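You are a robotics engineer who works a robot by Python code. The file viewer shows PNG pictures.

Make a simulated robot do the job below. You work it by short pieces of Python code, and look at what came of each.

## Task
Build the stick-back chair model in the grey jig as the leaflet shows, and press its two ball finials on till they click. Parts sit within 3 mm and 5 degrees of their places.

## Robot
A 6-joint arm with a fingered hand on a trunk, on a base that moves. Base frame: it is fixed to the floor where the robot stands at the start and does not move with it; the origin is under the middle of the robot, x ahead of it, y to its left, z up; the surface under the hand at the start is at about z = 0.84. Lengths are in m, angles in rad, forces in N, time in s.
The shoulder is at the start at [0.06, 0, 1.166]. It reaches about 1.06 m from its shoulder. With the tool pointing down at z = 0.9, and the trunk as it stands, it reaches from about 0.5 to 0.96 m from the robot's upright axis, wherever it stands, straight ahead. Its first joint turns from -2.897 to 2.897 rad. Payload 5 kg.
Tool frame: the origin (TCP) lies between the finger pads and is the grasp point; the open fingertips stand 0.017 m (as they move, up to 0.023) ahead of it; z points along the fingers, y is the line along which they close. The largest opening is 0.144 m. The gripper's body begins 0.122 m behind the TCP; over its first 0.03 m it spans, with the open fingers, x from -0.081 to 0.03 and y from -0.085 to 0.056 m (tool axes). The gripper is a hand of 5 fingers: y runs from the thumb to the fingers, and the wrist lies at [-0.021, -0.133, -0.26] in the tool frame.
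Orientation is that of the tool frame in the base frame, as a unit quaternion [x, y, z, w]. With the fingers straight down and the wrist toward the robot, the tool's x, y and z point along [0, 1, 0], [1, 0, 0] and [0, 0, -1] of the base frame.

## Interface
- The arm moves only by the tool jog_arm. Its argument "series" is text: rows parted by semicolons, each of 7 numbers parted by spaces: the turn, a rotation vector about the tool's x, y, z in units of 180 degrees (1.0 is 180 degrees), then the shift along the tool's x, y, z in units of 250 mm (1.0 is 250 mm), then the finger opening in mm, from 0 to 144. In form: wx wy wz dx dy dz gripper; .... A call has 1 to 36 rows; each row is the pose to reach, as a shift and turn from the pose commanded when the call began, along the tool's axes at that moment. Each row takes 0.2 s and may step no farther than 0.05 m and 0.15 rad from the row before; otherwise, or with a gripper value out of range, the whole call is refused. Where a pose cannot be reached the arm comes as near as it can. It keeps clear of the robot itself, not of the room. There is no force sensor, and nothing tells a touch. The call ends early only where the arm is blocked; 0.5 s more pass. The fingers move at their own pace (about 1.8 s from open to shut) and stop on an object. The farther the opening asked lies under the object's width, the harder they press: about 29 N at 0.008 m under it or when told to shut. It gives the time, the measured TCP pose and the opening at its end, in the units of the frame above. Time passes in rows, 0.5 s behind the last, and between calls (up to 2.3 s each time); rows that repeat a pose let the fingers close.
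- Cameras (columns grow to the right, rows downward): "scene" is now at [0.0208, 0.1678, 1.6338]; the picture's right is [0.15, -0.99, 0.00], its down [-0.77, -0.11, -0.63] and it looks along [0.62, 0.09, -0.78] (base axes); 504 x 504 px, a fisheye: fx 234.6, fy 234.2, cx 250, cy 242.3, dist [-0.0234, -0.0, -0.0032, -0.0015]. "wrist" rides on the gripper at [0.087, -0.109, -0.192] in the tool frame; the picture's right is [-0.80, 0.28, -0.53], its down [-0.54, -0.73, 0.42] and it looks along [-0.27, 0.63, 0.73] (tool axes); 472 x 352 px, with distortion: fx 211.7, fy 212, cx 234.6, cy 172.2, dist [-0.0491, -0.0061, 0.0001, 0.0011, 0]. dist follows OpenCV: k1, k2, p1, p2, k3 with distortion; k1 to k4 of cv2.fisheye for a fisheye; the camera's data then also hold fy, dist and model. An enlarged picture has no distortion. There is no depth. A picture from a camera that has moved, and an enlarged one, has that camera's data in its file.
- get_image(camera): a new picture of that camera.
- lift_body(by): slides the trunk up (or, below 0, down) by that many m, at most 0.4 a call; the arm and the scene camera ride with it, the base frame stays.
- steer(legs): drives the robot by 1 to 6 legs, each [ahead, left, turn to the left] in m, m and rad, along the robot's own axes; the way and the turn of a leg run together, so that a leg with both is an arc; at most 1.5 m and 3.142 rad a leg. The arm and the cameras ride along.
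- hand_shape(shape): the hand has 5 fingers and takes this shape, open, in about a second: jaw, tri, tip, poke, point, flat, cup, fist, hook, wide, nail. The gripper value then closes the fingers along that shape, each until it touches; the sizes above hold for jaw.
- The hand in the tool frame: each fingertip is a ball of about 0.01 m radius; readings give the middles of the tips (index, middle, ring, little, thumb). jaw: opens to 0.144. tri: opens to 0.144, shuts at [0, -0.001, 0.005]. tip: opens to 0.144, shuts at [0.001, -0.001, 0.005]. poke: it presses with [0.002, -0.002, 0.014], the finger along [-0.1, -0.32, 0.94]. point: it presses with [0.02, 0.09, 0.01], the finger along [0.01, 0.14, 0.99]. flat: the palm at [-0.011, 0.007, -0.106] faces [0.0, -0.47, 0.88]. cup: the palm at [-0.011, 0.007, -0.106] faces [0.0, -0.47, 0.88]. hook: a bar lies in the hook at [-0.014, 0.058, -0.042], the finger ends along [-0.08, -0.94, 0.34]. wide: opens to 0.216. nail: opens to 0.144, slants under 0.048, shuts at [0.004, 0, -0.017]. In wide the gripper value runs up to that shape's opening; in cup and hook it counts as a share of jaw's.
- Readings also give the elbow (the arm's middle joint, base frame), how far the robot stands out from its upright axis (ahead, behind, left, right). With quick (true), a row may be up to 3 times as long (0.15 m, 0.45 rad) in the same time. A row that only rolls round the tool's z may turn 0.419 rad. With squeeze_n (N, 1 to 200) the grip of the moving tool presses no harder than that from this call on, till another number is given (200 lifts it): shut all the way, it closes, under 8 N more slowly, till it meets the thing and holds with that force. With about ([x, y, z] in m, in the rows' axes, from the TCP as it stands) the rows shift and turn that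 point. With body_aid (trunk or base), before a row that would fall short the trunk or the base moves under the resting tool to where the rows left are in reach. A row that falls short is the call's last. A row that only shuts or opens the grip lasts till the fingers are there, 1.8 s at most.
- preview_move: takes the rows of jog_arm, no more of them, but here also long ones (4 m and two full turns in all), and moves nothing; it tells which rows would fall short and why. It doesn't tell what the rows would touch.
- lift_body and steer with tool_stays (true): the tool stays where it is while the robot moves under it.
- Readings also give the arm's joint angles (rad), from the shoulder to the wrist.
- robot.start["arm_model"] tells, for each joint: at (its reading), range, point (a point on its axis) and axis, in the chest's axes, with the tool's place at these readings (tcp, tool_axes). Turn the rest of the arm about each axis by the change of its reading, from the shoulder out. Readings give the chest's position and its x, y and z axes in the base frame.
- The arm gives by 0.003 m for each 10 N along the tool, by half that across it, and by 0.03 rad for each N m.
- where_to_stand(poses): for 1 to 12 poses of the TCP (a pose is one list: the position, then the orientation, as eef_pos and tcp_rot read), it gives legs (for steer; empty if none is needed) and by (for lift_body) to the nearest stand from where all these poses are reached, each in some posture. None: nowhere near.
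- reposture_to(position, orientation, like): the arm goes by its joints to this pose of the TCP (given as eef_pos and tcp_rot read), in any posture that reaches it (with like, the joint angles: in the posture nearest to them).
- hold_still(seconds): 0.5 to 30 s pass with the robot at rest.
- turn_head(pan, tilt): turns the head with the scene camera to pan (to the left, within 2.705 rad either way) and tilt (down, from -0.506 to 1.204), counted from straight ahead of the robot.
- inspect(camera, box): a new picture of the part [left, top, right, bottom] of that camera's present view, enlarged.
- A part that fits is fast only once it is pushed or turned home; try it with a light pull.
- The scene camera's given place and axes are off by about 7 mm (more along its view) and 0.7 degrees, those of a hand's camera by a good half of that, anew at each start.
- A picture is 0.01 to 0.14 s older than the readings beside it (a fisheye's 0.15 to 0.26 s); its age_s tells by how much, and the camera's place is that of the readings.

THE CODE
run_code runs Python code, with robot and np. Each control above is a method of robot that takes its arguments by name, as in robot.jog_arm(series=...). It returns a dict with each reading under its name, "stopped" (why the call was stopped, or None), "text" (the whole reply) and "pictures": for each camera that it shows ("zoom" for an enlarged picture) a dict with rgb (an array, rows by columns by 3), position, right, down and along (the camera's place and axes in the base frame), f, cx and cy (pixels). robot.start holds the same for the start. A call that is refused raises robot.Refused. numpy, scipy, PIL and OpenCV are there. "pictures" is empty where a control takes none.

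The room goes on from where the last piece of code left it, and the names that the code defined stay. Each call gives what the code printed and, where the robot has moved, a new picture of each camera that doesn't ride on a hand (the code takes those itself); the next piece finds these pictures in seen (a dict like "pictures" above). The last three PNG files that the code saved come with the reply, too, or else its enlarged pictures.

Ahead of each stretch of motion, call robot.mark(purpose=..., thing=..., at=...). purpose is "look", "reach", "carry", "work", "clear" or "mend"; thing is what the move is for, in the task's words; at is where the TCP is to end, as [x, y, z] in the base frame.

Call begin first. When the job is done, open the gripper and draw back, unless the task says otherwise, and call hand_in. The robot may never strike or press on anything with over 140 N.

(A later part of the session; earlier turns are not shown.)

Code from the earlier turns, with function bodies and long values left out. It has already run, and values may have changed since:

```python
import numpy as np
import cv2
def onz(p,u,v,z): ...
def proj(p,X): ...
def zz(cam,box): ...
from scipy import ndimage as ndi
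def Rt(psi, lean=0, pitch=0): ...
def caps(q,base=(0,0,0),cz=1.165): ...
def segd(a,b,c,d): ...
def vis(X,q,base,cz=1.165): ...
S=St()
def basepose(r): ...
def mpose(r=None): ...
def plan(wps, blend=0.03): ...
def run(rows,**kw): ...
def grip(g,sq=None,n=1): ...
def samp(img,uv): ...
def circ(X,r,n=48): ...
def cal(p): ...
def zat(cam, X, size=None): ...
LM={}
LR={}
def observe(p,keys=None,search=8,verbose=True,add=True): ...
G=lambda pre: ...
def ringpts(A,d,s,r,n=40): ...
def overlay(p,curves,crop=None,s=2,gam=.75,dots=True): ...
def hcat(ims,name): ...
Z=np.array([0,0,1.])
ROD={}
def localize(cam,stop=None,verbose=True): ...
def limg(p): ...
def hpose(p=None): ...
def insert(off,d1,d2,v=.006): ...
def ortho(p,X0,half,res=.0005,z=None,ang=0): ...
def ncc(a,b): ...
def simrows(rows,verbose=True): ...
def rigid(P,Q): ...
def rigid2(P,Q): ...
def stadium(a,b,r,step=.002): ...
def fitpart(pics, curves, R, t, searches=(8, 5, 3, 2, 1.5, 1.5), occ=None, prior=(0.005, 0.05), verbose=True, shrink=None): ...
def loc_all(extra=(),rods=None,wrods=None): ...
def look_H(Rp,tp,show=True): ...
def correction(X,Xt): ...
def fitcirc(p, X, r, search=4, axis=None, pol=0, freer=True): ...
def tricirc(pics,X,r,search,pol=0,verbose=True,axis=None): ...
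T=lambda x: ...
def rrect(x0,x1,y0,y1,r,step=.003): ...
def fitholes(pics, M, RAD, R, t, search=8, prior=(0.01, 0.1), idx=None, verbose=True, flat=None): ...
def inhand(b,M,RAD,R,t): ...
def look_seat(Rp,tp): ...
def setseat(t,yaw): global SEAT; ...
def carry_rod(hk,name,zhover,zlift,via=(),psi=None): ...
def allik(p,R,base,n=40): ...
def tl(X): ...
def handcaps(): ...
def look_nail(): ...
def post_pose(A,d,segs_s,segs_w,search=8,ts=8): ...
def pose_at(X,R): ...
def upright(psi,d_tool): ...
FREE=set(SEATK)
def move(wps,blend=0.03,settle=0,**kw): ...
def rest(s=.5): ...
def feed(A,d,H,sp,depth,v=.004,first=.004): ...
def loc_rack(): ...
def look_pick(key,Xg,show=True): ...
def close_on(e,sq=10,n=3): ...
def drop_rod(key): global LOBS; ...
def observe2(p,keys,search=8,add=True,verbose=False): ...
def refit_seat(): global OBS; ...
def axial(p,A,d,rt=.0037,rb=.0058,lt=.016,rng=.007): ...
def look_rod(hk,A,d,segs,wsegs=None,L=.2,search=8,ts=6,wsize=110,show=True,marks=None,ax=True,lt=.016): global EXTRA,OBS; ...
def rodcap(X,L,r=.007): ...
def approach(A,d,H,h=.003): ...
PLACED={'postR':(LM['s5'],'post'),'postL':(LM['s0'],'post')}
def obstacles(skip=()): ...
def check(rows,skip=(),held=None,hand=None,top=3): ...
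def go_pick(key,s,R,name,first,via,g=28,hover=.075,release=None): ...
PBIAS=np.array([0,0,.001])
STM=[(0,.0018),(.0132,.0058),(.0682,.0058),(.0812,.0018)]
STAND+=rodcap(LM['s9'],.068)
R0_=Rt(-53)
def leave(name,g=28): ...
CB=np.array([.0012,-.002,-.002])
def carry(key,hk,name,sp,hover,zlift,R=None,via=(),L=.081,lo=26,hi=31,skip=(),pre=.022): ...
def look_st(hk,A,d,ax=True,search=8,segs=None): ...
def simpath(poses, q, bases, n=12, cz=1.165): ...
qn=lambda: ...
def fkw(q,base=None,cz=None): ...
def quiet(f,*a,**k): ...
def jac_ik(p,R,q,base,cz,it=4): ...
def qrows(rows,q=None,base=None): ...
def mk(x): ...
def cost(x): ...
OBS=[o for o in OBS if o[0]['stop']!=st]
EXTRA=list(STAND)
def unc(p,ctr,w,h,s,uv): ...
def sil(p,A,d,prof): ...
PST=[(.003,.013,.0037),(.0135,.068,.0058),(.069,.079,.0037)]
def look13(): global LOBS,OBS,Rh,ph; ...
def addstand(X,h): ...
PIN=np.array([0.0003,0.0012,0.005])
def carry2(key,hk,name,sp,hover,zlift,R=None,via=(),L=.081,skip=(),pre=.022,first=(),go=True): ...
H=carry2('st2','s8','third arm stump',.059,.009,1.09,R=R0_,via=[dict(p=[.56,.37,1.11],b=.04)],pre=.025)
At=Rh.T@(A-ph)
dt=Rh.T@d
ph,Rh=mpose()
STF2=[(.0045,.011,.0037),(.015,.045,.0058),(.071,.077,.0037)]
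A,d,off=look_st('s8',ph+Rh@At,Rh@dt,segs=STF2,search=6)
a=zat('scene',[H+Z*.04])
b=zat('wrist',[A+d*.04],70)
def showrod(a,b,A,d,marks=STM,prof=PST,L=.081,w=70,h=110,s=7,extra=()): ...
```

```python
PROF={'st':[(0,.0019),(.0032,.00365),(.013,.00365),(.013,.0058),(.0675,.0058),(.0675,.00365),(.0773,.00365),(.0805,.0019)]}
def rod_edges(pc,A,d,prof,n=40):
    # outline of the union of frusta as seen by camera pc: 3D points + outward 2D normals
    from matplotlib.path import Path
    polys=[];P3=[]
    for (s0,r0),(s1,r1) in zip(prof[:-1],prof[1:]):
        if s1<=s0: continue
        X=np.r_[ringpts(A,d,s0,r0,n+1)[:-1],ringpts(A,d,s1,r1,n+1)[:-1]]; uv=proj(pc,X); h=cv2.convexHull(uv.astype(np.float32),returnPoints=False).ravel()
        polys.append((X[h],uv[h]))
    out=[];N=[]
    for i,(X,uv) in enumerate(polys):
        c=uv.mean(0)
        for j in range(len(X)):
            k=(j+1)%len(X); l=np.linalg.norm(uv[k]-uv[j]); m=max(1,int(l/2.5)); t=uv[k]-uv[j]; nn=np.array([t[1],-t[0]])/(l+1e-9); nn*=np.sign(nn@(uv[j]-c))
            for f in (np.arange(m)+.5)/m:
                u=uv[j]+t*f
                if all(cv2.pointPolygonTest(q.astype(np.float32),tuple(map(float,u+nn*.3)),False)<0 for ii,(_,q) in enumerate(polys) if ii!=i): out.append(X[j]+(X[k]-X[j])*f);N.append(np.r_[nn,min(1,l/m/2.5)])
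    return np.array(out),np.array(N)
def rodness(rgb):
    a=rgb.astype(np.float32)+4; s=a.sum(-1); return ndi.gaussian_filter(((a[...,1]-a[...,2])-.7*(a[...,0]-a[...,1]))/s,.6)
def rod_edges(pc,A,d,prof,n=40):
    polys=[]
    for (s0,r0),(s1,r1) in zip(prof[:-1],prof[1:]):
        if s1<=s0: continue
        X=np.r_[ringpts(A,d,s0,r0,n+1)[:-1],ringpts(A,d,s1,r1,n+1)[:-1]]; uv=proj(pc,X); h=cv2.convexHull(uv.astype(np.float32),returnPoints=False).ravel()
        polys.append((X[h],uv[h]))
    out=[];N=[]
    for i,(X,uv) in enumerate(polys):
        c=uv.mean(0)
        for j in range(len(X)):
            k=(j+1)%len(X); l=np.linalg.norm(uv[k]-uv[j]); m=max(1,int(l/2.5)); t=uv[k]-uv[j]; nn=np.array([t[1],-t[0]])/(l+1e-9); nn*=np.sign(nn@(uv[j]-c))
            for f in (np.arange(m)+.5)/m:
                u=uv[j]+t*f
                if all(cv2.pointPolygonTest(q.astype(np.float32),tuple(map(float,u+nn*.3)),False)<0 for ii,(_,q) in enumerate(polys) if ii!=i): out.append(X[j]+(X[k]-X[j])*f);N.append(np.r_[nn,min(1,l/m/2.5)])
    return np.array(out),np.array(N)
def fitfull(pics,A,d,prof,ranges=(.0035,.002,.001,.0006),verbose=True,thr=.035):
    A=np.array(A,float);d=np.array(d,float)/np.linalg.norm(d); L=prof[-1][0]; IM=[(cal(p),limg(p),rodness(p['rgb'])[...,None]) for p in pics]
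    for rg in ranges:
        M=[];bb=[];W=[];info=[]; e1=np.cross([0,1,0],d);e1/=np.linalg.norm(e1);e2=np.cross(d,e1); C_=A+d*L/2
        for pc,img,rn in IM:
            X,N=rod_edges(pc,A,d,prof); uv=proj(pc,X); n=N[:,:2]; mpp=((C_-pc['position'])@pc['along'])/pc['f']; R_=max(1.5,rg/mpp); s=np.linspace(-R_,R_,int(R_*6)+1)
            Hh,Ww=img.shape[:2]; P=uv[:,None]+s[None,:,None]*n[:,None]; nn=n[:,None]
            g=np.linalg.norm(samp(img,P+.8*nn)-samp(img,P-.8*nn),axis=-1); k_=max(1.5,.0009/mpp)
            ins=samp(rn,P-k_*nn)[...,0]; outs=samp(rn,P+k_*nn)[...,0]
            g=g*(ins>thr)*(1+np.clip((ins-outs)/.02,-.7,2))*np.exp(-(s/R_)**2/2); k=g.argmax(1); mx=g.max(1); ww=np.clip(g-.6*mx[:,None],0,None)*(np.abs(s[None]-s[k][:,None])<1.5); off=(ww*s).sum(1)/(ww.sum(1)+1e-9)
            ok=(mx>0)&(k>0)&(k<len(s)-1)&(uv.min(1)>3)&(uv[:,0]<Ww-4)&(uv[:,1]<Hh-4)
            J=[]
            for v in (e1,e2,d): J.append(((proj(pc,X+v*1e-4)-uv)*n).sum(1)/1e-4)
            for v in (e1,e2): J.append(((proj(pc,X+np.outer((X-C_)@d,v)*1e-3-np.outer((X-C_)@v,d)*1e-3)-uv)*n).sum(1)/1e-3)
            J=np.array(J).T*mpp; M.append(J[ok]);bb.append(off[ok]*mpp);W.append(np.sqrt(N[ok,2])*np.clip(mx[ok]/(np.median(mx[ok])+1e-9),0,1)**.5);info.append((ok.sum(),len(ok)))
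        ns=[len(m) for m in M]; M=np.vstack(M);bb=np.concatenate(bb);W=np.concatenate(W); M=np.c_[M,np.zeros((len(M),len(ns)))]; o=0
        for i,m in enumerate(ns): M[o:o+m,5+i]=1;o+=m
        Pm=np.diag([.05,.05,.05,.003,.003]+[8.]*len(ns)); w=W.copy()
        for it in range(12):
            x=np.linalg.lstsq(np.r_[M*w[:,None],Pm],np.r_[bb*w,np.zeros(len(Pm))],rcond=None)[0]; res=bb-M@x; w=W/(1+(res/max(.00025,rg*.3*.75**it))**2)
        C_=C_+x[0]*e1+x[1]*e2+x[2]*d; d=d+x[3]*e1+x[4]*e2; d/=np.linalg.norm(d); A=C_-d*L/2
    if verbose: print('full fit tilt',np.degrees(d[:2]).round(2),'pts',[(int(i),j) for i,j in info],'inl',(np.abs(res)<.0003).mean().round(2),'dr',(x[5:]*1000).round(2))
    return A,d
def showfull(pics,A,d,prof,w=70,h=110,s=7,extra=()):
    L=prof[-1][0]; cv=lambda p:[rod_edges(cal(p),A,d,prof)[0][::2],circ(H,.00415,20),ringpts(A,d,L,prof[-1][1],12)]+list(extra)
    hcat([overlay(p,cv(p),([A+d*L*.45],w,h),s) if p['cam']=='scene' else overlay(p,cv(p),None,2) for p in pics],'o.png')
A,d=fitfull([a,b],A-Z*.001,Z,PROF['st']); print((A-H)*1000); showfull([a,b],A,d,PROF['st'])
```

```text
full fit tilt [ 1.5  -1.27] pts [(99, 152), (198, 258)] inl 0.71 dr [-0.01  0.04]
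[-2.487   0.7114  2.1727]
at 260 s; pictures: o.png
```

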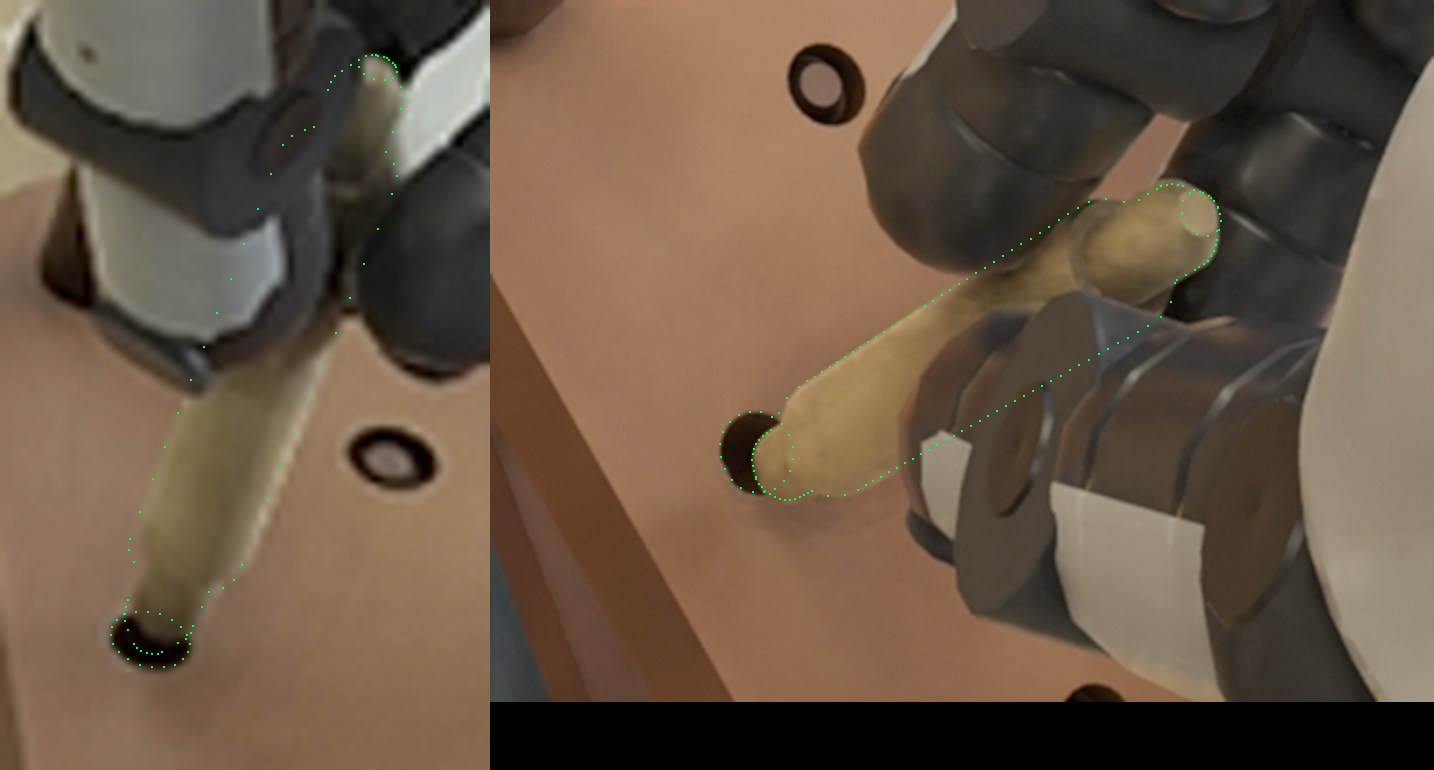

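```python
A=H+np.array([-.003,.0004,.0032]); ph,Rh=mpose(); At=Rh.T@(A-ph); dt=Rh.T@d; p_before=ph.copy()
feed(A,np.array([.015,-.012,1.]),H,.059,.0142)
ph,Rh=mpose(); print('moved',(ph-p_before)*1000)
def look_full(hk,A,d,kind_='st',wsize=75,show=True,**kw):
    global OBS,EXTRA,a,b
    st=S.last['time']; OBS=[o for o in OBS if o[0]['stop']!=st]; Hh=LM[hk]; prof=PROF[kind_]; L=prof[-1][0]
    a=zat('scene',[Hh+Z*L*.4]); b=zat('wrist',[A+d*L*.5],wsize); b3=zat('wrist',G('s'),190); a2=zat('scene',G('s'))
    EXTRA=[(A,A+d*L*t_,.0075) for t_ in(.08,.25,1)]+STAND
    for p in (a,a2): observe(p,sorted(FREE-{hk}),search=8,verbose=False)
    ks=sorted(FREE)+['s6','s7','s10','s11']; observe2(b3,ks,6); localize('wrist',verbose=False); observe2(b,ks,3)
    localize('scene');localize('wrist')
    A,d=fitfull([a,b],A,d,prof); print('foot - hole mm',((A-Hh)*1000).round(1))
    if show: showfull([a,b],A,d,prof,**kw)
    return A,d
A,d=look_full('s8',ph+Rh@At,Rh@dt)
```

```text
t 261.3 pos [0.6036 0.3017 1.0554] err mm [0.  2.2 2.1] rot err [ 0.0015 -0.0026 -0.0004] w 0.0001 stop None
  tips [0.0134, 0.0041, 0.0059] [0.0008, -0.0131, 0.003] q [-0.124, 0.283, 0.0, 1.834, -1.056, 0.972, 1.295] chest [-0.0603, 0.3294, 1.1654]
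t 261.8 pos [0.6037 0.3018 1.0552] err mm [0.1 2.3 1.9] rot err [ 0.0015 -0.0026 -0.0004] w 0.0001 stop None
  tips [0.0134, 0.0041, 0.0059] [0.0013, -0.0132, 0.0042] q [-0.124, 0.283, 0.0, 1.834, -1.056, 0.97, 1.295] chest [-0.0602, 0.3294, 1.1653]
moved [  4.6   0.8 -16.2]
 loc scene 6 0 [ 0.0019  0.0002  0.0003 -0.0013 -0.0007 -0.0031] rms 0.18 max 0.39
 loc wrist 2 0 [-0.0002  0.0004  0.0001 -0.0001 -0.0003 -0.0003] rms 0.11 max 0.12
full fit tilt [ 2.15 -1.08] pts [(77, 153), (129, 247)] inl 0.78 dr [0.01 0.03]
foot - hole mm [  0.5   0.2 -12.3]
at 262 s; pictures: scene, o.png
```

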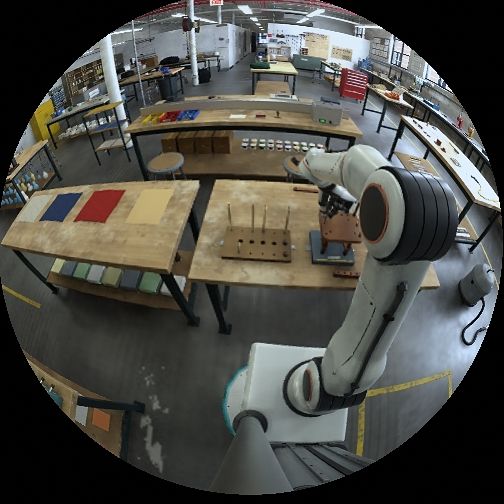

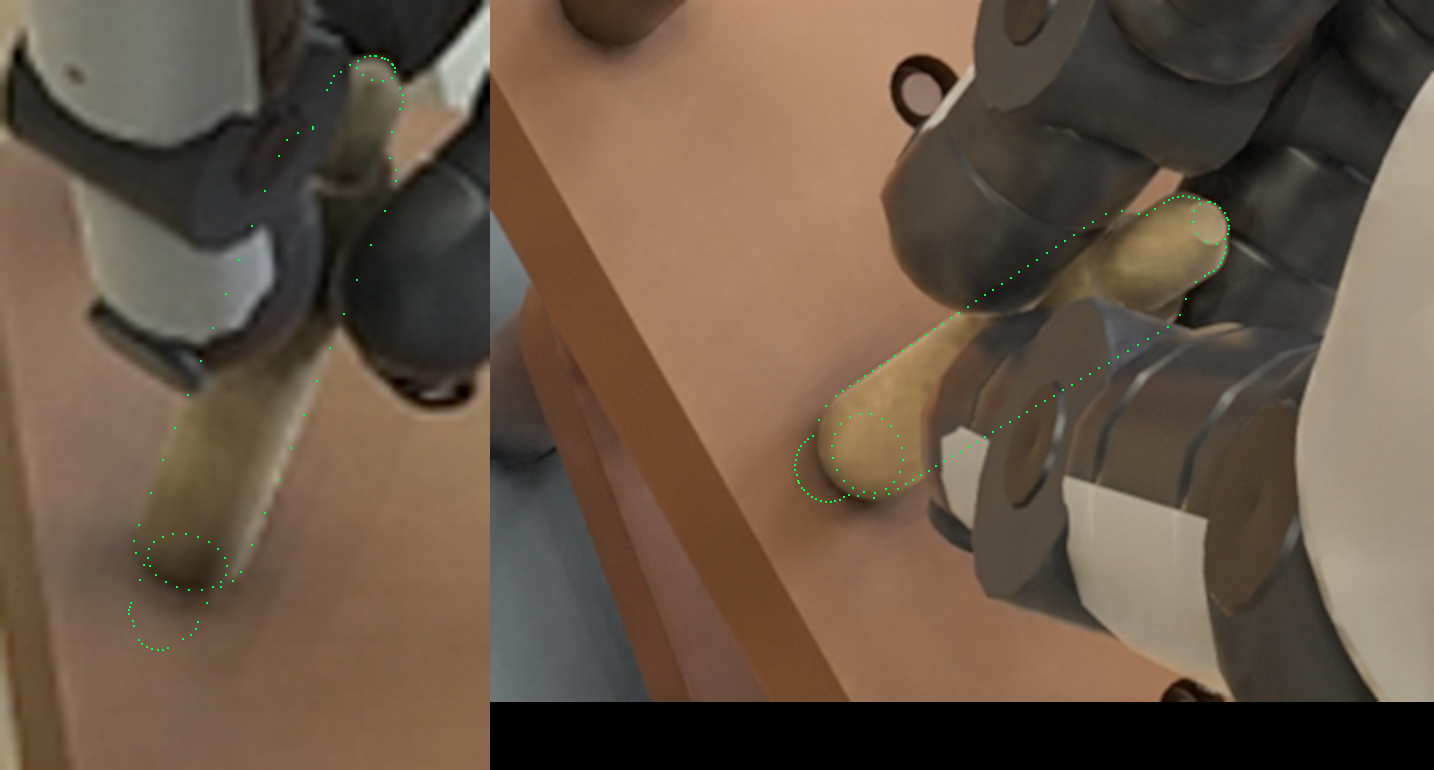

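```python
FREE.discard('s8'); addstand(LM['s8'],.068); print(PBIAS,CB); PBIAS=np.zeros(3)
robot.mark(purpose='clear',thing='third arm stump',at=list(S.p+Z*.05)); grip(30,n=1)
PIN=np.array([0.0003,0.002,0.005])
Xg=go_pick('st3',.046,R0_,'last arm stump',[dict(p=S.p+Z*.05,v=.025,b=.02)],[dict(p=[.55,.42,1.10],b=.06)],g=30,hover=.07)
PLACED['stLM']=(LM['s8'].copy(),'st')
if Xg is not None: e=look_pick('st3',Xg)
```

```text
[0.    0.    0.001] [ 0.0012 -0.002  -0.002 ]
t 262.8 pos [0.6025 0.3008 1.0546] err mm [-1.1  1.3  1.3] rot err [ 0.0022  0.0018 -0.0004] w 0.0303 stop None
  tips [0.0123, 0.0248, 0.0068] [0.0002, -0.0262, 0.0044] q [-0.124, 0.284, 0.0, 1.836, -1.056, 0.969, 1.299] chest [-0.0599, 0.3294, 1.1652]
clearance mm (row,part): [('postL', 12, 2, 4), ('postLt', 14, 2, 4), ('seat', 41, 0, 6)] rows 15
t 266.3 pos [0.5134 0.6301 0.9105] err mm [ 0.4  2.9 -0.6] rot err [ 0.      0.     -0.0048] w 0.0305 stop None
  tips [0.0123, 0.0248, 0.0068] [-0.0001, -0.0274, 0.004] q [-0.749, 0.648, 0.0, 1.674, -1.101, 1.236, 1.812] chest [-0.0602, 0.332, 1.1649]
t 266.8 pos [0.5132 0.63   0.91  ] err mm [ 0.2  2.8 -1.1] rot err [ 0.      0.     -0.0048] w 0.0305 stop None
  tips [0.0123, 0.0248, 0.0068] [-0.0001, -0.0274, 0.004] q [-0.749, 0.648, 0.0, 1.676, -1.101, 1.234, 1.813] chest [-0.0601, 0.332, 1.1649]
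scene 266.8
wrist 266.8 st3(2.3,2.5;+0.6)
scene no landmarks
 loc wrist 2 1 [ 0.0006  0.0011  0.001  -0.0013  0.0007 -0.0003] rms 0.14 max 0.19
hand - cmd mm [-0.3438 -0.0768 -2.2496] [-0.0018 -0.0031 -0.0041]
rod - pinch mm [0.334  0.0916 2.2426] tool [ 0.3256  0.1339 -2.2417] | wrist line says [-0.04  0.    0.  ] 0.88
use [-0.0348  0.0973  2.2428] tool [ 0.0336 -0.0914 -2.2431]
at 267 s; pictures: scene, o.png
```

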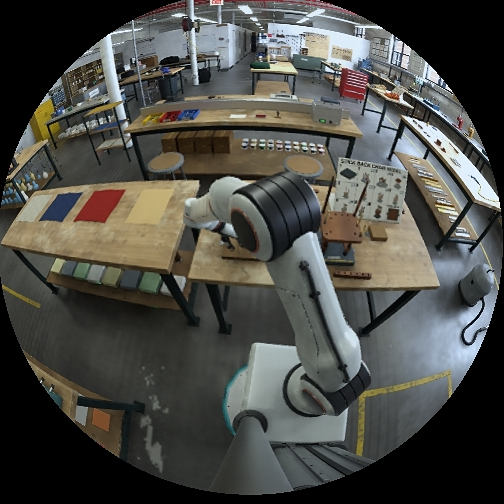

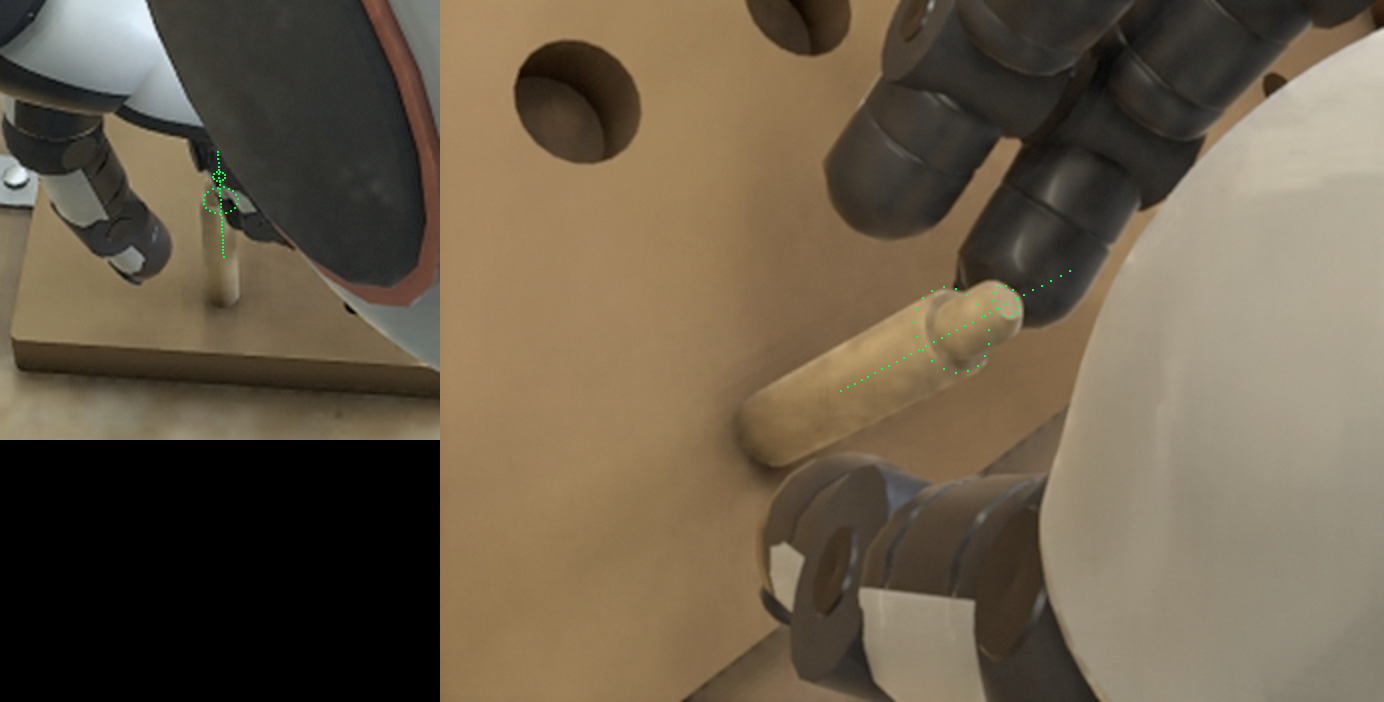

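```python
r=grip(0,sq=6,n=3); t=np.array(r['fingertips']); print(t[[0,1,4]])
def held_tri(): 
    t=np.array(S.last['fingertips']); dd=(t[0,1]+t[1,1])/2-t[4,1]; print('tri depth mm',round(dd*1000,1)); return .0165<dd<.027
def carry2(key,hk,name,sp,hover,zlift,R=None,via=(),L=.081,skip=(),pre=.022,go=True,cb=(0,0,0)):
    H=LM[hk]; R=S.R if R is None else R; tgt=H+Z*(sp+hover)-R@PIN+cb
    p0=S.p.copy(); up=S.R.T@Z; held=(PIN-up*(sp-.003),PIN+up*(L-sp-.003),.0058)
    wp=[dict(p=p0+Z*.02,v=.009,b=0),dict(p=np.r_[p0[:2],zlift],v=.04,b=.05 if zlift-p0[2]>.12 else .018)]+list(via)+[dict(p=tgt+Z*pre,R=R,v=.04,b=.012),dict(p=tgt,v=.012)]
    rows=plan(wp); c=check(rows,skip=(key,)+tuple(skip),held=held); simrows(rows)
    if c<.001 or not go: print('NOT RUN'); return None
    if key in ROD: drop_rod(key)
    robot.mark(purpose='carry',thing=name,at=list(tgt-Z*(hover+.014))); run(rows); rest(); return H
if held_tri():
    PIN=np.array([0.0005,0.0003,0.005])
    H=carry2('st3','s12','last arm stump',.057,.006,1.08,R=R0_,via=[dict(p=[.525,.39,1.105],b=.04)],pre=.025,cb=np.array([.001,-.0015,0]))
    if H is not None:
        ph,Rh=mpose(); A,d=look_full('s12',ph+Rh@PIN-Z*.058,Z.copy())
```

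```text
t 269.1 pos [0.5132 0.6301 0.91  ] err mm [ 0.2  2.9 -1.1] rot err [ 0.      0.     -0.0048] w 0.0005 stop None
  tips [0.0134, 0.0086, 0.0057] [0.0009, -0.0128, 0.0035] q [-0.749, 0.648, 0.0, 1.676, -1.101, 1.234, 1.813] chest [-0.0601, 0.332, 1.1649]
[[ 0.0134  0.0086  0.0057]
 [-0.0121  0.0089  0.0049]
 [ 0.0009 -0.0128  0.0035]]
tri depth mm 21.6
clearance mm (row,part): [('seat', 3, 16, 20), ('stLM', 20, 16, 3), ('stLMt', 20, 16, 3)] rows 17
rows 17 max joint step 0.09 max err 0.0 end [-0.12  0.12  0.    2.   -1.04  0.97  1.28] min|j6| 0.97 j4 1.62 2.0 j7 1.22 1.79
t 272.9 pos [0.5446 0.2947 1.0708] err mm [-1.7 -0.1  0.4] rot err [ 0.0019  0.0006 -0.0048] w 0.0012 stop None
  tips [0.0134, 0.0086, 0.0057] [0.0004, -0.0122, 0.0043] q [-0.124, 0.12, 0.0, 1.998, -1.04, 0.979, 1.281] chest [-0.0597, 0.33, 1.165]
t 273.4 pos [0.5448 0.2943 1.0708] err mm [-1.5 -0.5  0.4] rot err [ 0.0019  0.0006 -0.0048] w 0.0012 stop None
  tips [0.0134, 0.0086, 0.0057] [0.0004, -0.0122, 0.0043] q [-0.122, 0.12, 0.0, 1.998, -1.04, 0.977, 1.281] chest [-0.0597, 0.3299, 1.165]
scene no landmarks
 loc wrist 6 0 [ 0.0001  0.0015 -0.001  -0.0001 -0.001  -0.0023] rms 0.13 max 0.29
full fit tilt [ 3.45 -2.2 ] pts [(110, 157), (199, 256)] inl 0.7 dr [0.   0.03]
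foot - hole mm [-2.6  0.6  9.1]
at 273 s; pictures: scene, o.png
```

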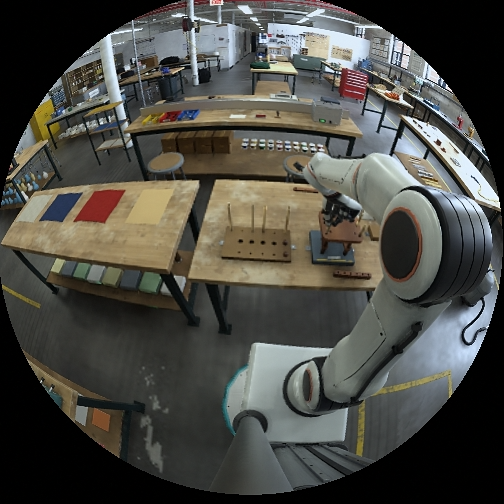

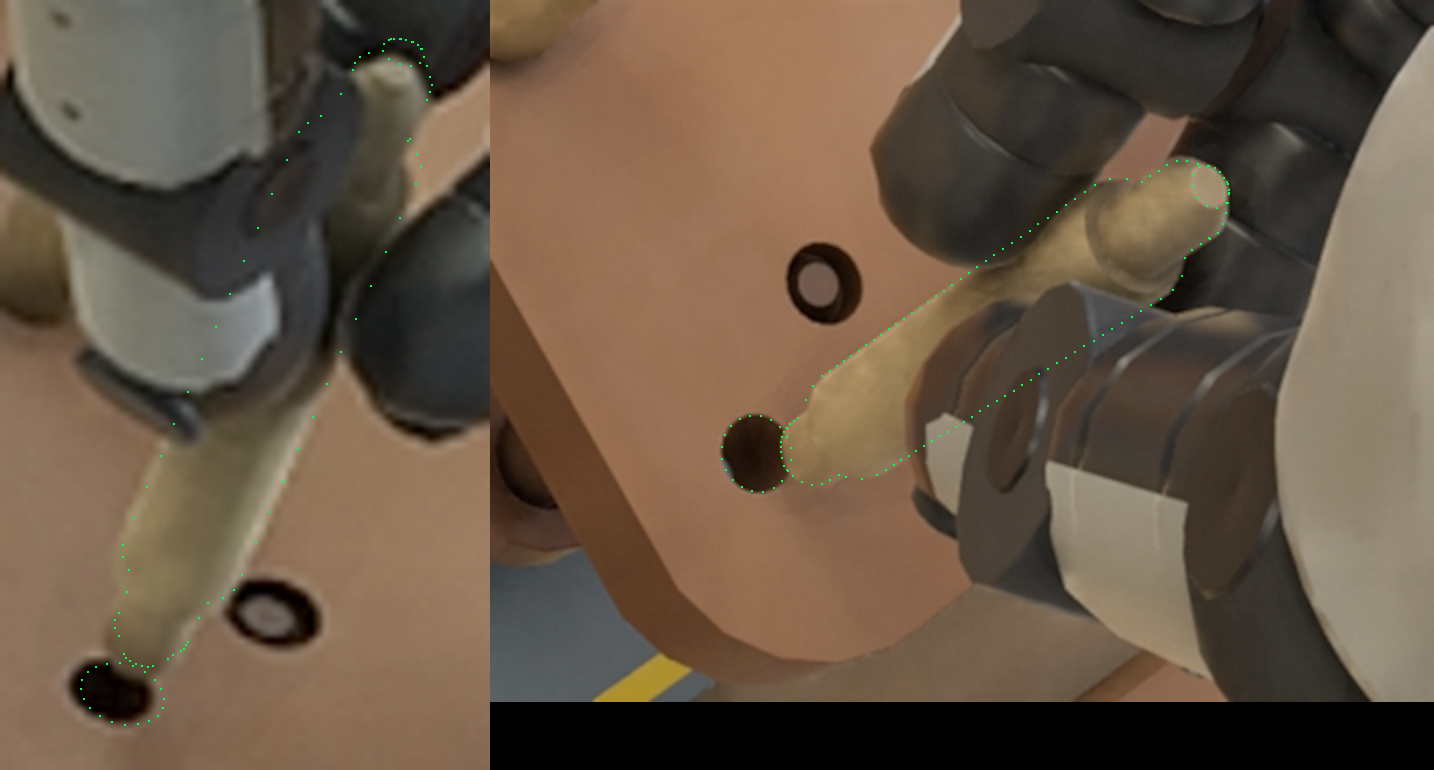

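```python
def look_full(hk,A,d,kind_='st',wsize=75,show=True,**kw):
    global OBS,EXTRA,a,b
    st=S.last['time']; OBS=[o for o in OBS if o[0]['stop']!=st]; Hh=LM[hk]; prof=PROF[kind_]; L=prof[-1][0]
    a=zat('scene',[Hh+Z*L*.4]); b=zat('wrist',[A+d*L*.5],wsize); b3=zat('wrist',G('s'),190); a2=zat('scene',[LM['s12'],LM['s13'],LM['c2'],LM['s2']])
    EXTRA=[(A,A+d*L*t_,.0075) for t_ in(.08,.25,1)]+STAND
    ks=sorted(FREE)+['s6','s7','s10','s11']
    for p in (a,a2): observe(p,sorted(FREE-{hk})+[k for k in LM if k[0]=='c'],search=8,verbose=False)
    for p in (a,a2): observe2(p,[hk,'s6','s7','s10','s11'],5)
    observe2(b3,ks,6); localize('wrist',verbose=False); observe2(b,ks,3)
    localize('scene');localize('wrist')
    A,d=fitfull([a,b],A,d,prof); print('foot - hole mm',((A-Hh)*1000).round(1))
    if show: showfull([a,b],A,d,prof,**kw)
    return A,d
A,d=look_full('s12',A,d); print(sorted({o[1] for o in OBS if o[0]['stop']==S.last['time'] and o[0]['cam']=='scene'}))
```

```text
loc scene 8 0 [ 0.0008  0.0003  0.0004 -0.      0.0004 -0.0002] rms 0.05 max 0.12
 loc wrist 8 0 [ 0.0001  0.0015 -0.0008 -0.0001 -0.001  -0.0026] rms 0.11 max 0.28
full fit tilt [ 3.47 -2.48] pts [(132, 157), (197, 255)] inl 0.8 dr [0.01 0.03]
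foot - hole mm [-2.6  0.1  8. ]
['c0', 'c1', 'c2', 'c3', 'c4', 'c5', 's11']
at 273 s; pictures: o.png
```

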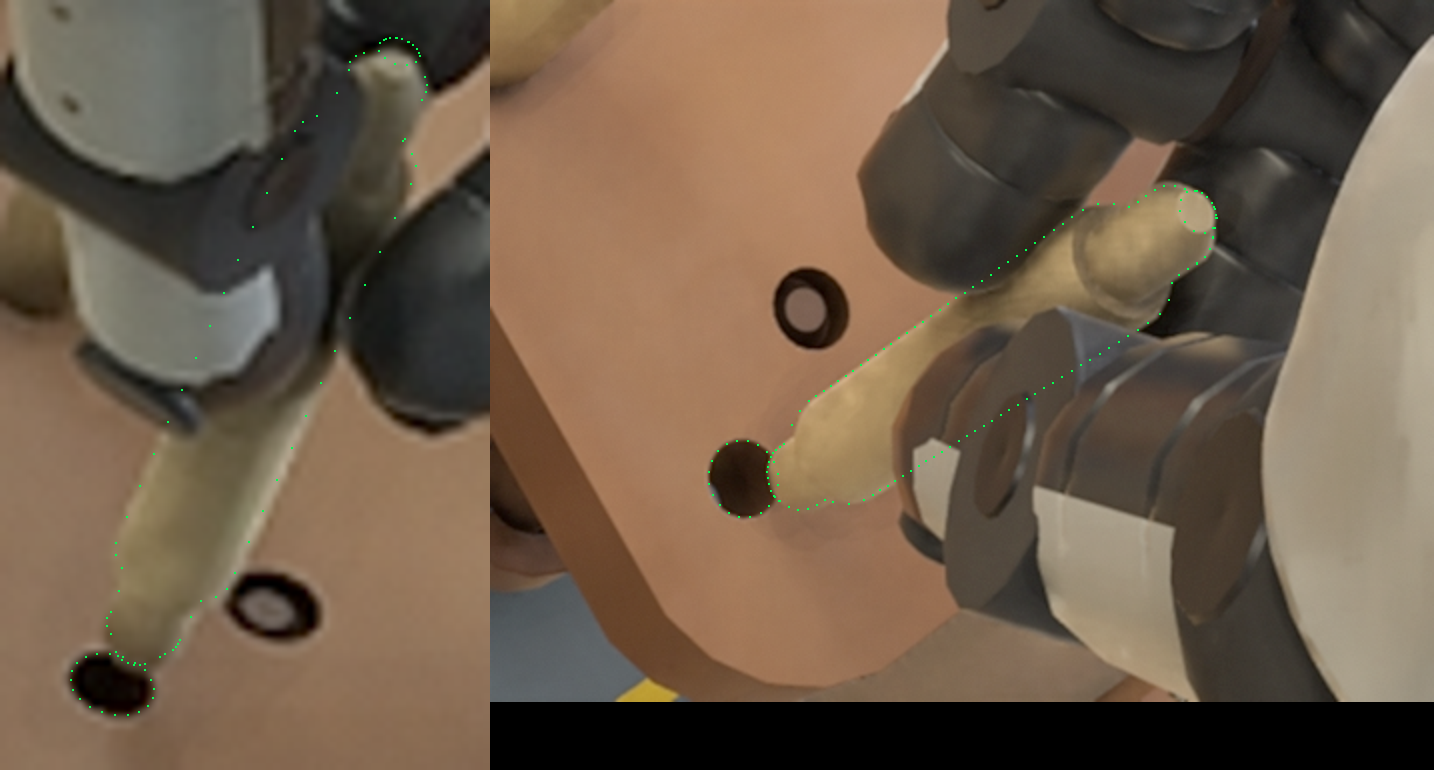

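```python
A=A-Z*.0005; ph,Rh=mpose(); At=Rh.T@(A-ph); dt=Rh.T@d
approach(A,d,H,.0025)
ph,Rh=mpose(); print('predicted',(ph+Rh@At-H)*1000); A,d=look_full('s12',ph+Rh@At,Rh@dt)
```

```text
t 274.7 pos [0.546  0.2971 1.0652] err mm [ 0.7 -0.2 -0.2] rot err [ 0.0017  0.0023 -0.0023] w 0.0012 stop None
  tips [0.0134, 0.0086, 0.0057] [0.0004, -0.0122, 0.0043] q [-0.159, 0.108, 0.0, 2.056, -1.161, 0.955, 1.44] chest [-0.0598, 0.33, 1.165]
t 275.2 pos [0.5462 0.2972 1.0653] err mm [ 0.9 -0.1 -0.1] rot err [ 0.0036  0.0029 -0.0022] w 0.0012 stop None
  tips [0.0134, 0.0086, 0.0057] [0.0004, -0.0122, 0.0043] q [-0.159, 0.108, 0.0, 2.056, -1.159, 0.955, 1.438] chest [-0.0597, 0.33, 1.165]
predicted [2.3564 0.4807 1.9692]
 loc scene 10 0 [0.0013 0.0003 0.0006 0.0001 0.0001 0.0001] rms 0.07 max 0.17
 loc wrist 4 0 [-0.0007  0.0015 -0.0005 -0.0007 -0.0005 -0.0009] rms 0.12 max 0.17
full fit tilt [ 0.13 -0.06] pts [(129, 152), (197, 255)] inl 0.83 dr [0.   0.04]
foot - hole mm [0.7 0.1 2.1]
at 275 s; pictures: scene, o.png
```

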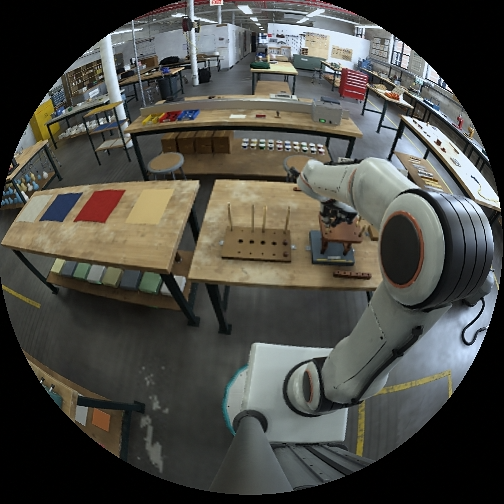

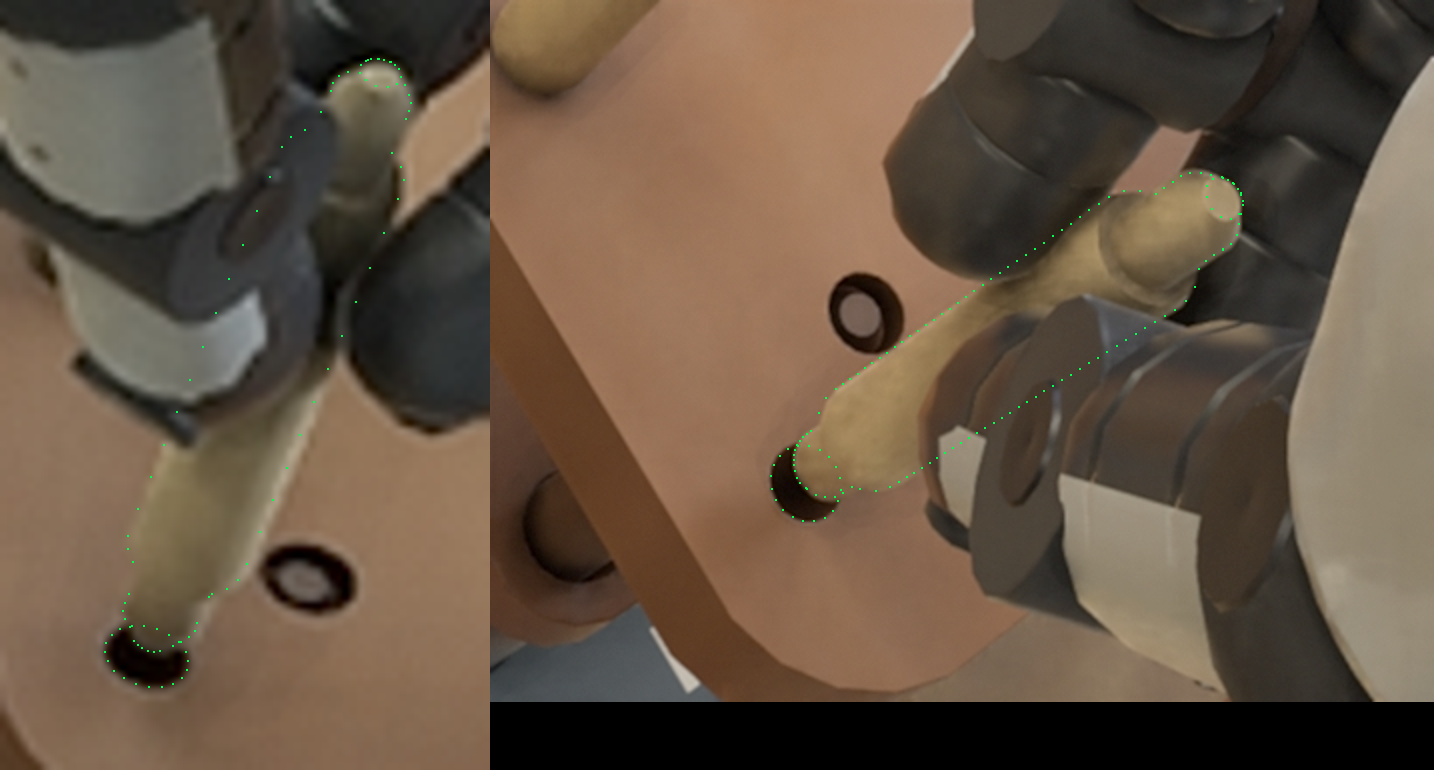

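```python
ph,Rh=mpose(); At=Rh.T@(A-ph); dt=Rh.T@d
feed(A,d,H,.058,.0145)
ph,Rh=mpose(); A,d=look_full('s12',ph+Rh@At,Rh@dt)
```

```text
t 276.5 pos [0.5435 0.2982 1.0512] err mm [-1.   0.9  2.4] rot err [ 0.0005 -0.0003 -0.0041] w 0.0016 stop None
  tips [0.0134, 0.0086, 0.0057] [0.0004, -0.0122, 0.0043] q [-0.161, 0.129, 0.0, 2.073, -1.18, 0.927, 1.491] chest [-0.0599, 0.3301, 1.1651]
t 277.0 pos [0.5434 0.2983 1.0512] err mm [-1.1  1.   2.4] rot err [ 0.0005 -0.0003 -0.0041] w 0.0016 stop None
  tips [0.0134, 0.0086, 0.0057] [0.0004, -0.0122, 0.0043] q [-0.161, 0.127, 0.0, 2.073, -1.182, 0.927, 1.491] chest [-0.0599, 0.33, 1.1651]
 loc scene 10 0 [ 0.0013  0.0004  0.0007  0.0001  0.     -0.0002] rms 0.07 max 0.15
 loc wrist 5 0 [-0.0007  0.002  -0.0007 -0.0006 -0.0003 -0.0013] rms 0.12 max 0.2
full fit tilt [-0.08  0.74] pts [(90, 151), (151, 254)] inl 0.82 dr [0.02 0.04]
foot - hole mm [  0.2  -0.5 -11.8]
at 277 s; pictures: scene, o.png
```

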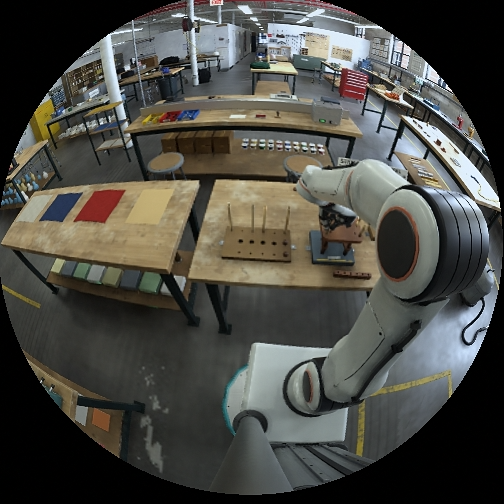

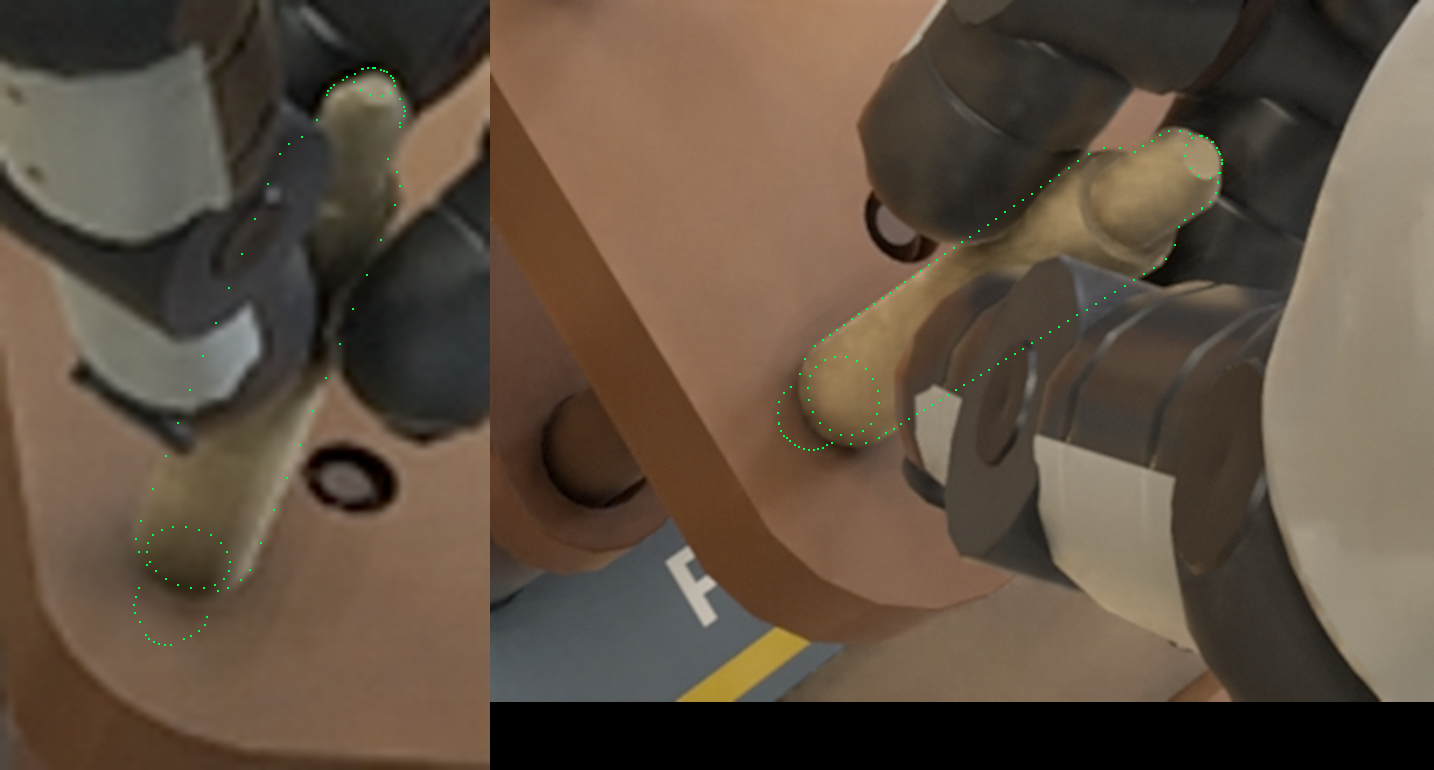

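```python
import linecache
ks=[k for k in linecache.cache if 'piece' in k or k.startswith('<')]; print(len(ks),ks[:3],ks[-3:])
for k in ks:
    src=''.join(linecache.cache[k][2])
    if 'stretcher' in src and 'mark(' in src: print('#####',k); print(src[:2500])
```

```text
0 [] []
at 277 s; pictures: none, as the robot has not moved
```

```python
FREE.discard('s12'); addstand(LM['s12'],.068)
print({k:LM[k] for k in LM if k[0]=='a'},{k:LR[k] for k in LM if k[0]=='a'})
full=robot.get_image(camera='scene')['pictures']['scene']; full.update(cam='scene',stop=S.last['time'])
print('table leg foot',onz(cal(full),223,340,0),'chest front',onz(cal(full),252,343,.99),onz(cal(full),330,346,.99))
def armclear(q,base,cz=1.165):
    ob=obstacles(); best=(9,None)
    for i,(a_,b_,r_) in enumerate(caps(q,base,cz)[:5]):
        for k,(c_,d_,r2) in ob.items():
            v=segd(a_,b_,c_,d_)-r_-r2
            if v<best[0]: best=(round(float(v),3),k,i)
    return best
u=LM['a0']-LM['a2']; psiA=np.degrees(np.arctan2(u[1],u[0]))-90; print(psiA)
for base in [(.06,.33,0),(.06,.45,0),(.06,.55,0),(.10,.45,0),(.10,.4,0),(.14,.4,0)]:
    o=[]
    for p_,R_ in [(LM['a1']+Z*.003,Rt(psiA)),(LM['s8']+Z*.07,Rt(-85.6)),(LM['s8']+Z*.21,Rt(-85.6))]:
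        qs=[q for q in allik(p_,R_,base,14) if q[5]>0]
        o.append([(np.round(q,2).tolist(),armclear(q,base),[float(min(vis(X,q,base))) for X in (p_+R_[:,0]*.056,p_-R_[:,0]*.056)]) for q in qs])
    print(base); [print('   ',x) for x in o]
```

```text
{'a0': array([0.9963, 0.3994, 0.8527]), 'a1': array([1.0001, 0.3437, 0.8527]), 'a2': array([1.0037, 0.2881, 0.8527])} {'a0': 0.0066, 'a1': 0.0044, 'a2': 0.0044}
table leg foot [0.3517 0.7479 0.    ] chest front [0.1173 0.515  0.99  ] [0.1295 0.2906 0.99  ]
3.8033639229302736
(0.06, 0.33, 0)
    [([0.02, 1.3, 0.0, 0.63, -0.07, 0.66, -0.32], (-0.051, 'postLt', 2), [0.043, -0.017])]
    [([-0.22, 0.14, 0.0, 1.97, -1.1, 1.46, 1.6], (0.079, 'postLt', 4), [-0.009, 0.008])]
    [([-0.22, 0.04, 0.0, 1.74, -1.21, 1.81, 1.24], (0.187, 'postLt', 4), [-0.011, -0.002])]
(0.06, 0.45, 0)
    [([0.18, 1.4, 0.0, 0.44, 0.03, 0.8, -0.59], (-0.022, 'postLt', 2), [0.043, -0.013])]
    [([0.04, 0.12, 0.0, 2.0, -1.1, 1.27, 1.49], (0.079, 'postLt', 4), [-0.011, -0.005])]
    [([0.04, 0.01, 0.0, 1.77, -1.14, 1.59, 1.13], (0.187, 'postLt', 4), [-0.008, -0.008])]
(0.06, 0.55, 0)
    []
    [([0.26, 0.15, 0.0, 1.95, -1.07, 1.12, 1.37], (0.079, 'postLt', 4), [-0.003, -0.022])]
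    [([0.26, 0.05, 0.0, 1.73, -1.06, 1.43, 1.02], (0.187, 'postLt', 4), [-0.005, -0.018])]
(0.1, 0.45, 0)
    [([0.19, 1.16, 0.0, 0.89, 0.19, 0.56, -0.65], (-0.009, 'postLt', 2), [0.043, 0.0])]
    [([0.04, 0.01, 0.0, 2.12, -1.1, 1.25, 1.5], (0.079, 'postLt', 4), [-0.01, 0.004])]
    [([0.04, -0.11, 0.0, 1.89, -1.13, 1.59, 1.14], (0.187, 'postLt', 4), [-0.008, -0.006])]
(0.1, 0.4, 0)
    [([0.12, 1.13, 0.0, 0.95, 0.14, 0.51, -0.52], (-0.014, 'postLt', 2), [0.043, -0.0])]
    [([-0.08, 0.01, 0.0, 2.12, -1.1, 1.34, 1.56], (0.079, 'postLt', 4), [-0.012, 0.006])]
    [([-0.08, -0.1, 0.0, 1.89, -1.17, 1.68, 1.19], (0.187, 'postLt', 4), [-0.012, -0.002])]
(0.14, 0.4, 0)
    [([0.13, 1.0, 0.0, 1.2, 0.27, 0.38, -0.6], (0.007, 'postLt', 2), [0.043, 0.006])]
    [([-0.09, -0.09, 0.0, 2.24, -1.1, 1.33, 1.57], (0.079, 'postLt', 4), [-0.014, 0.004])]
    [([-0.09, -0.22, 0.0, 1.99, -1.17, 1.69, 1.19], (0.187, 'postLt', 4), [-0.01, -0.002])]
at 277 s; pictures: none, as the robot has not moved
```

```python
for bx in (.12,.15,.18):
  for by in (.40,.45,.50,.55):
    base=(bx,by,0); qs=[q for q in allik(LM['a1']+Z*.003,Rt(psiA),base,10) if q[5]>0]
    print(base,[(np.round(q,2).tolist(),armclear(q,base)) for q in qs],'leg',round(np.hypot(bx-.36,by-.745)-.319,3))
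z1=zz('scene',[180,270,300,390]); z1.update(cam='scene',stop=S.last['time']); z2=zz('scene',[290,130,450,290]); z2.update(cam='scene',stop=S.last['time'])
b_,h_=basepose(S.last); cp=caps(qn(),(b_[0],b_[1],h_)); cv=[]
for a_,b__,r_ in cp[1:5]:
    u=(b__-a_); L_=np.linalg.norm(u); cv.append(sil(z2,a_,u/L_,[(0,L_,r_)])[::3])
hcat([overlay(z1,[],None,1),overlay(z2,cv,None,2)],'o.png')
```

```text
(0.12, 0.4, 0) [([0.12, 1.06, 0.0, 1.08, 0.2, 0.44, -0.56], (-0.003, 'postLt', 2))] leg 0.101
(0.12, 0.45, 0) [([0.2, 1.09, 0.0, 1.03, 0.26, 0.49, -0.69], (0.001, 'postLt', 2))] leg 0.061
(0.12, 0.5, 0) [([0.26, 1.13, 0.0, 0.95, 0.29, 0.56, -0.8], (0.006, 'postLt', 2))] leg 0.024
(0.12, 0.55, 0) [([0.33, 1.19, 0.0, 0.84, 0.29, 0.64, -0.88], (0.013, 'postLt', 2))] leg -0.01
(0.15, 0.4, 0) [([0.13, 0.97, 0.0, 1.25, 0.31, 0.36, -0.63], (0.012, 'postLt', 2))] leg 0.085
(0.15, 0.45, 0) [([0.2, 0.99, 0.0, 1.2, 0.38, 0.41, -0.78], (0.015, 'postLt', 2))] leg 0.043
(0.15, 0.5, 0) [([0.28, 1.03, 0.0, 1.14, 0.41, 0.47, -0.89], (0.019, 'postLt', 2))] leg 0.004
(0.15, 0.55, 0) [([0.34, 1.08, 0.0, 1.04, 0.41, 0.55, -0.98], (0.023, 'postLt', 2))] leg -0.032
(0.18, 0.4, 0) [([0.14, 0.89, 0.0, 1.4, 0.44, 0.29, -0.74], (0.026, 'postLt', 2))] leg 0.07
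(0.18, 0.45, 0) [([0.21, 0.92, 0.0, 1.35, 0.52, 0.34, -0.9], (0.028, 'postLt', 2))] leg 0.027
(0.18, 0.5, 0) [([0.29, 0.95, 0.0, 1.29, 0.54, 0.41, -1.01], (0.03, 'postLt', 2))] leg -0.015
(0.18, 0.55, 0) [([0.36, 0.99, 0.0, 1.21, 0.53, 0.48, -1.08], (0.034, 'postLt', 2))] leg -0.054
at 277 s; pictures: o.png
```

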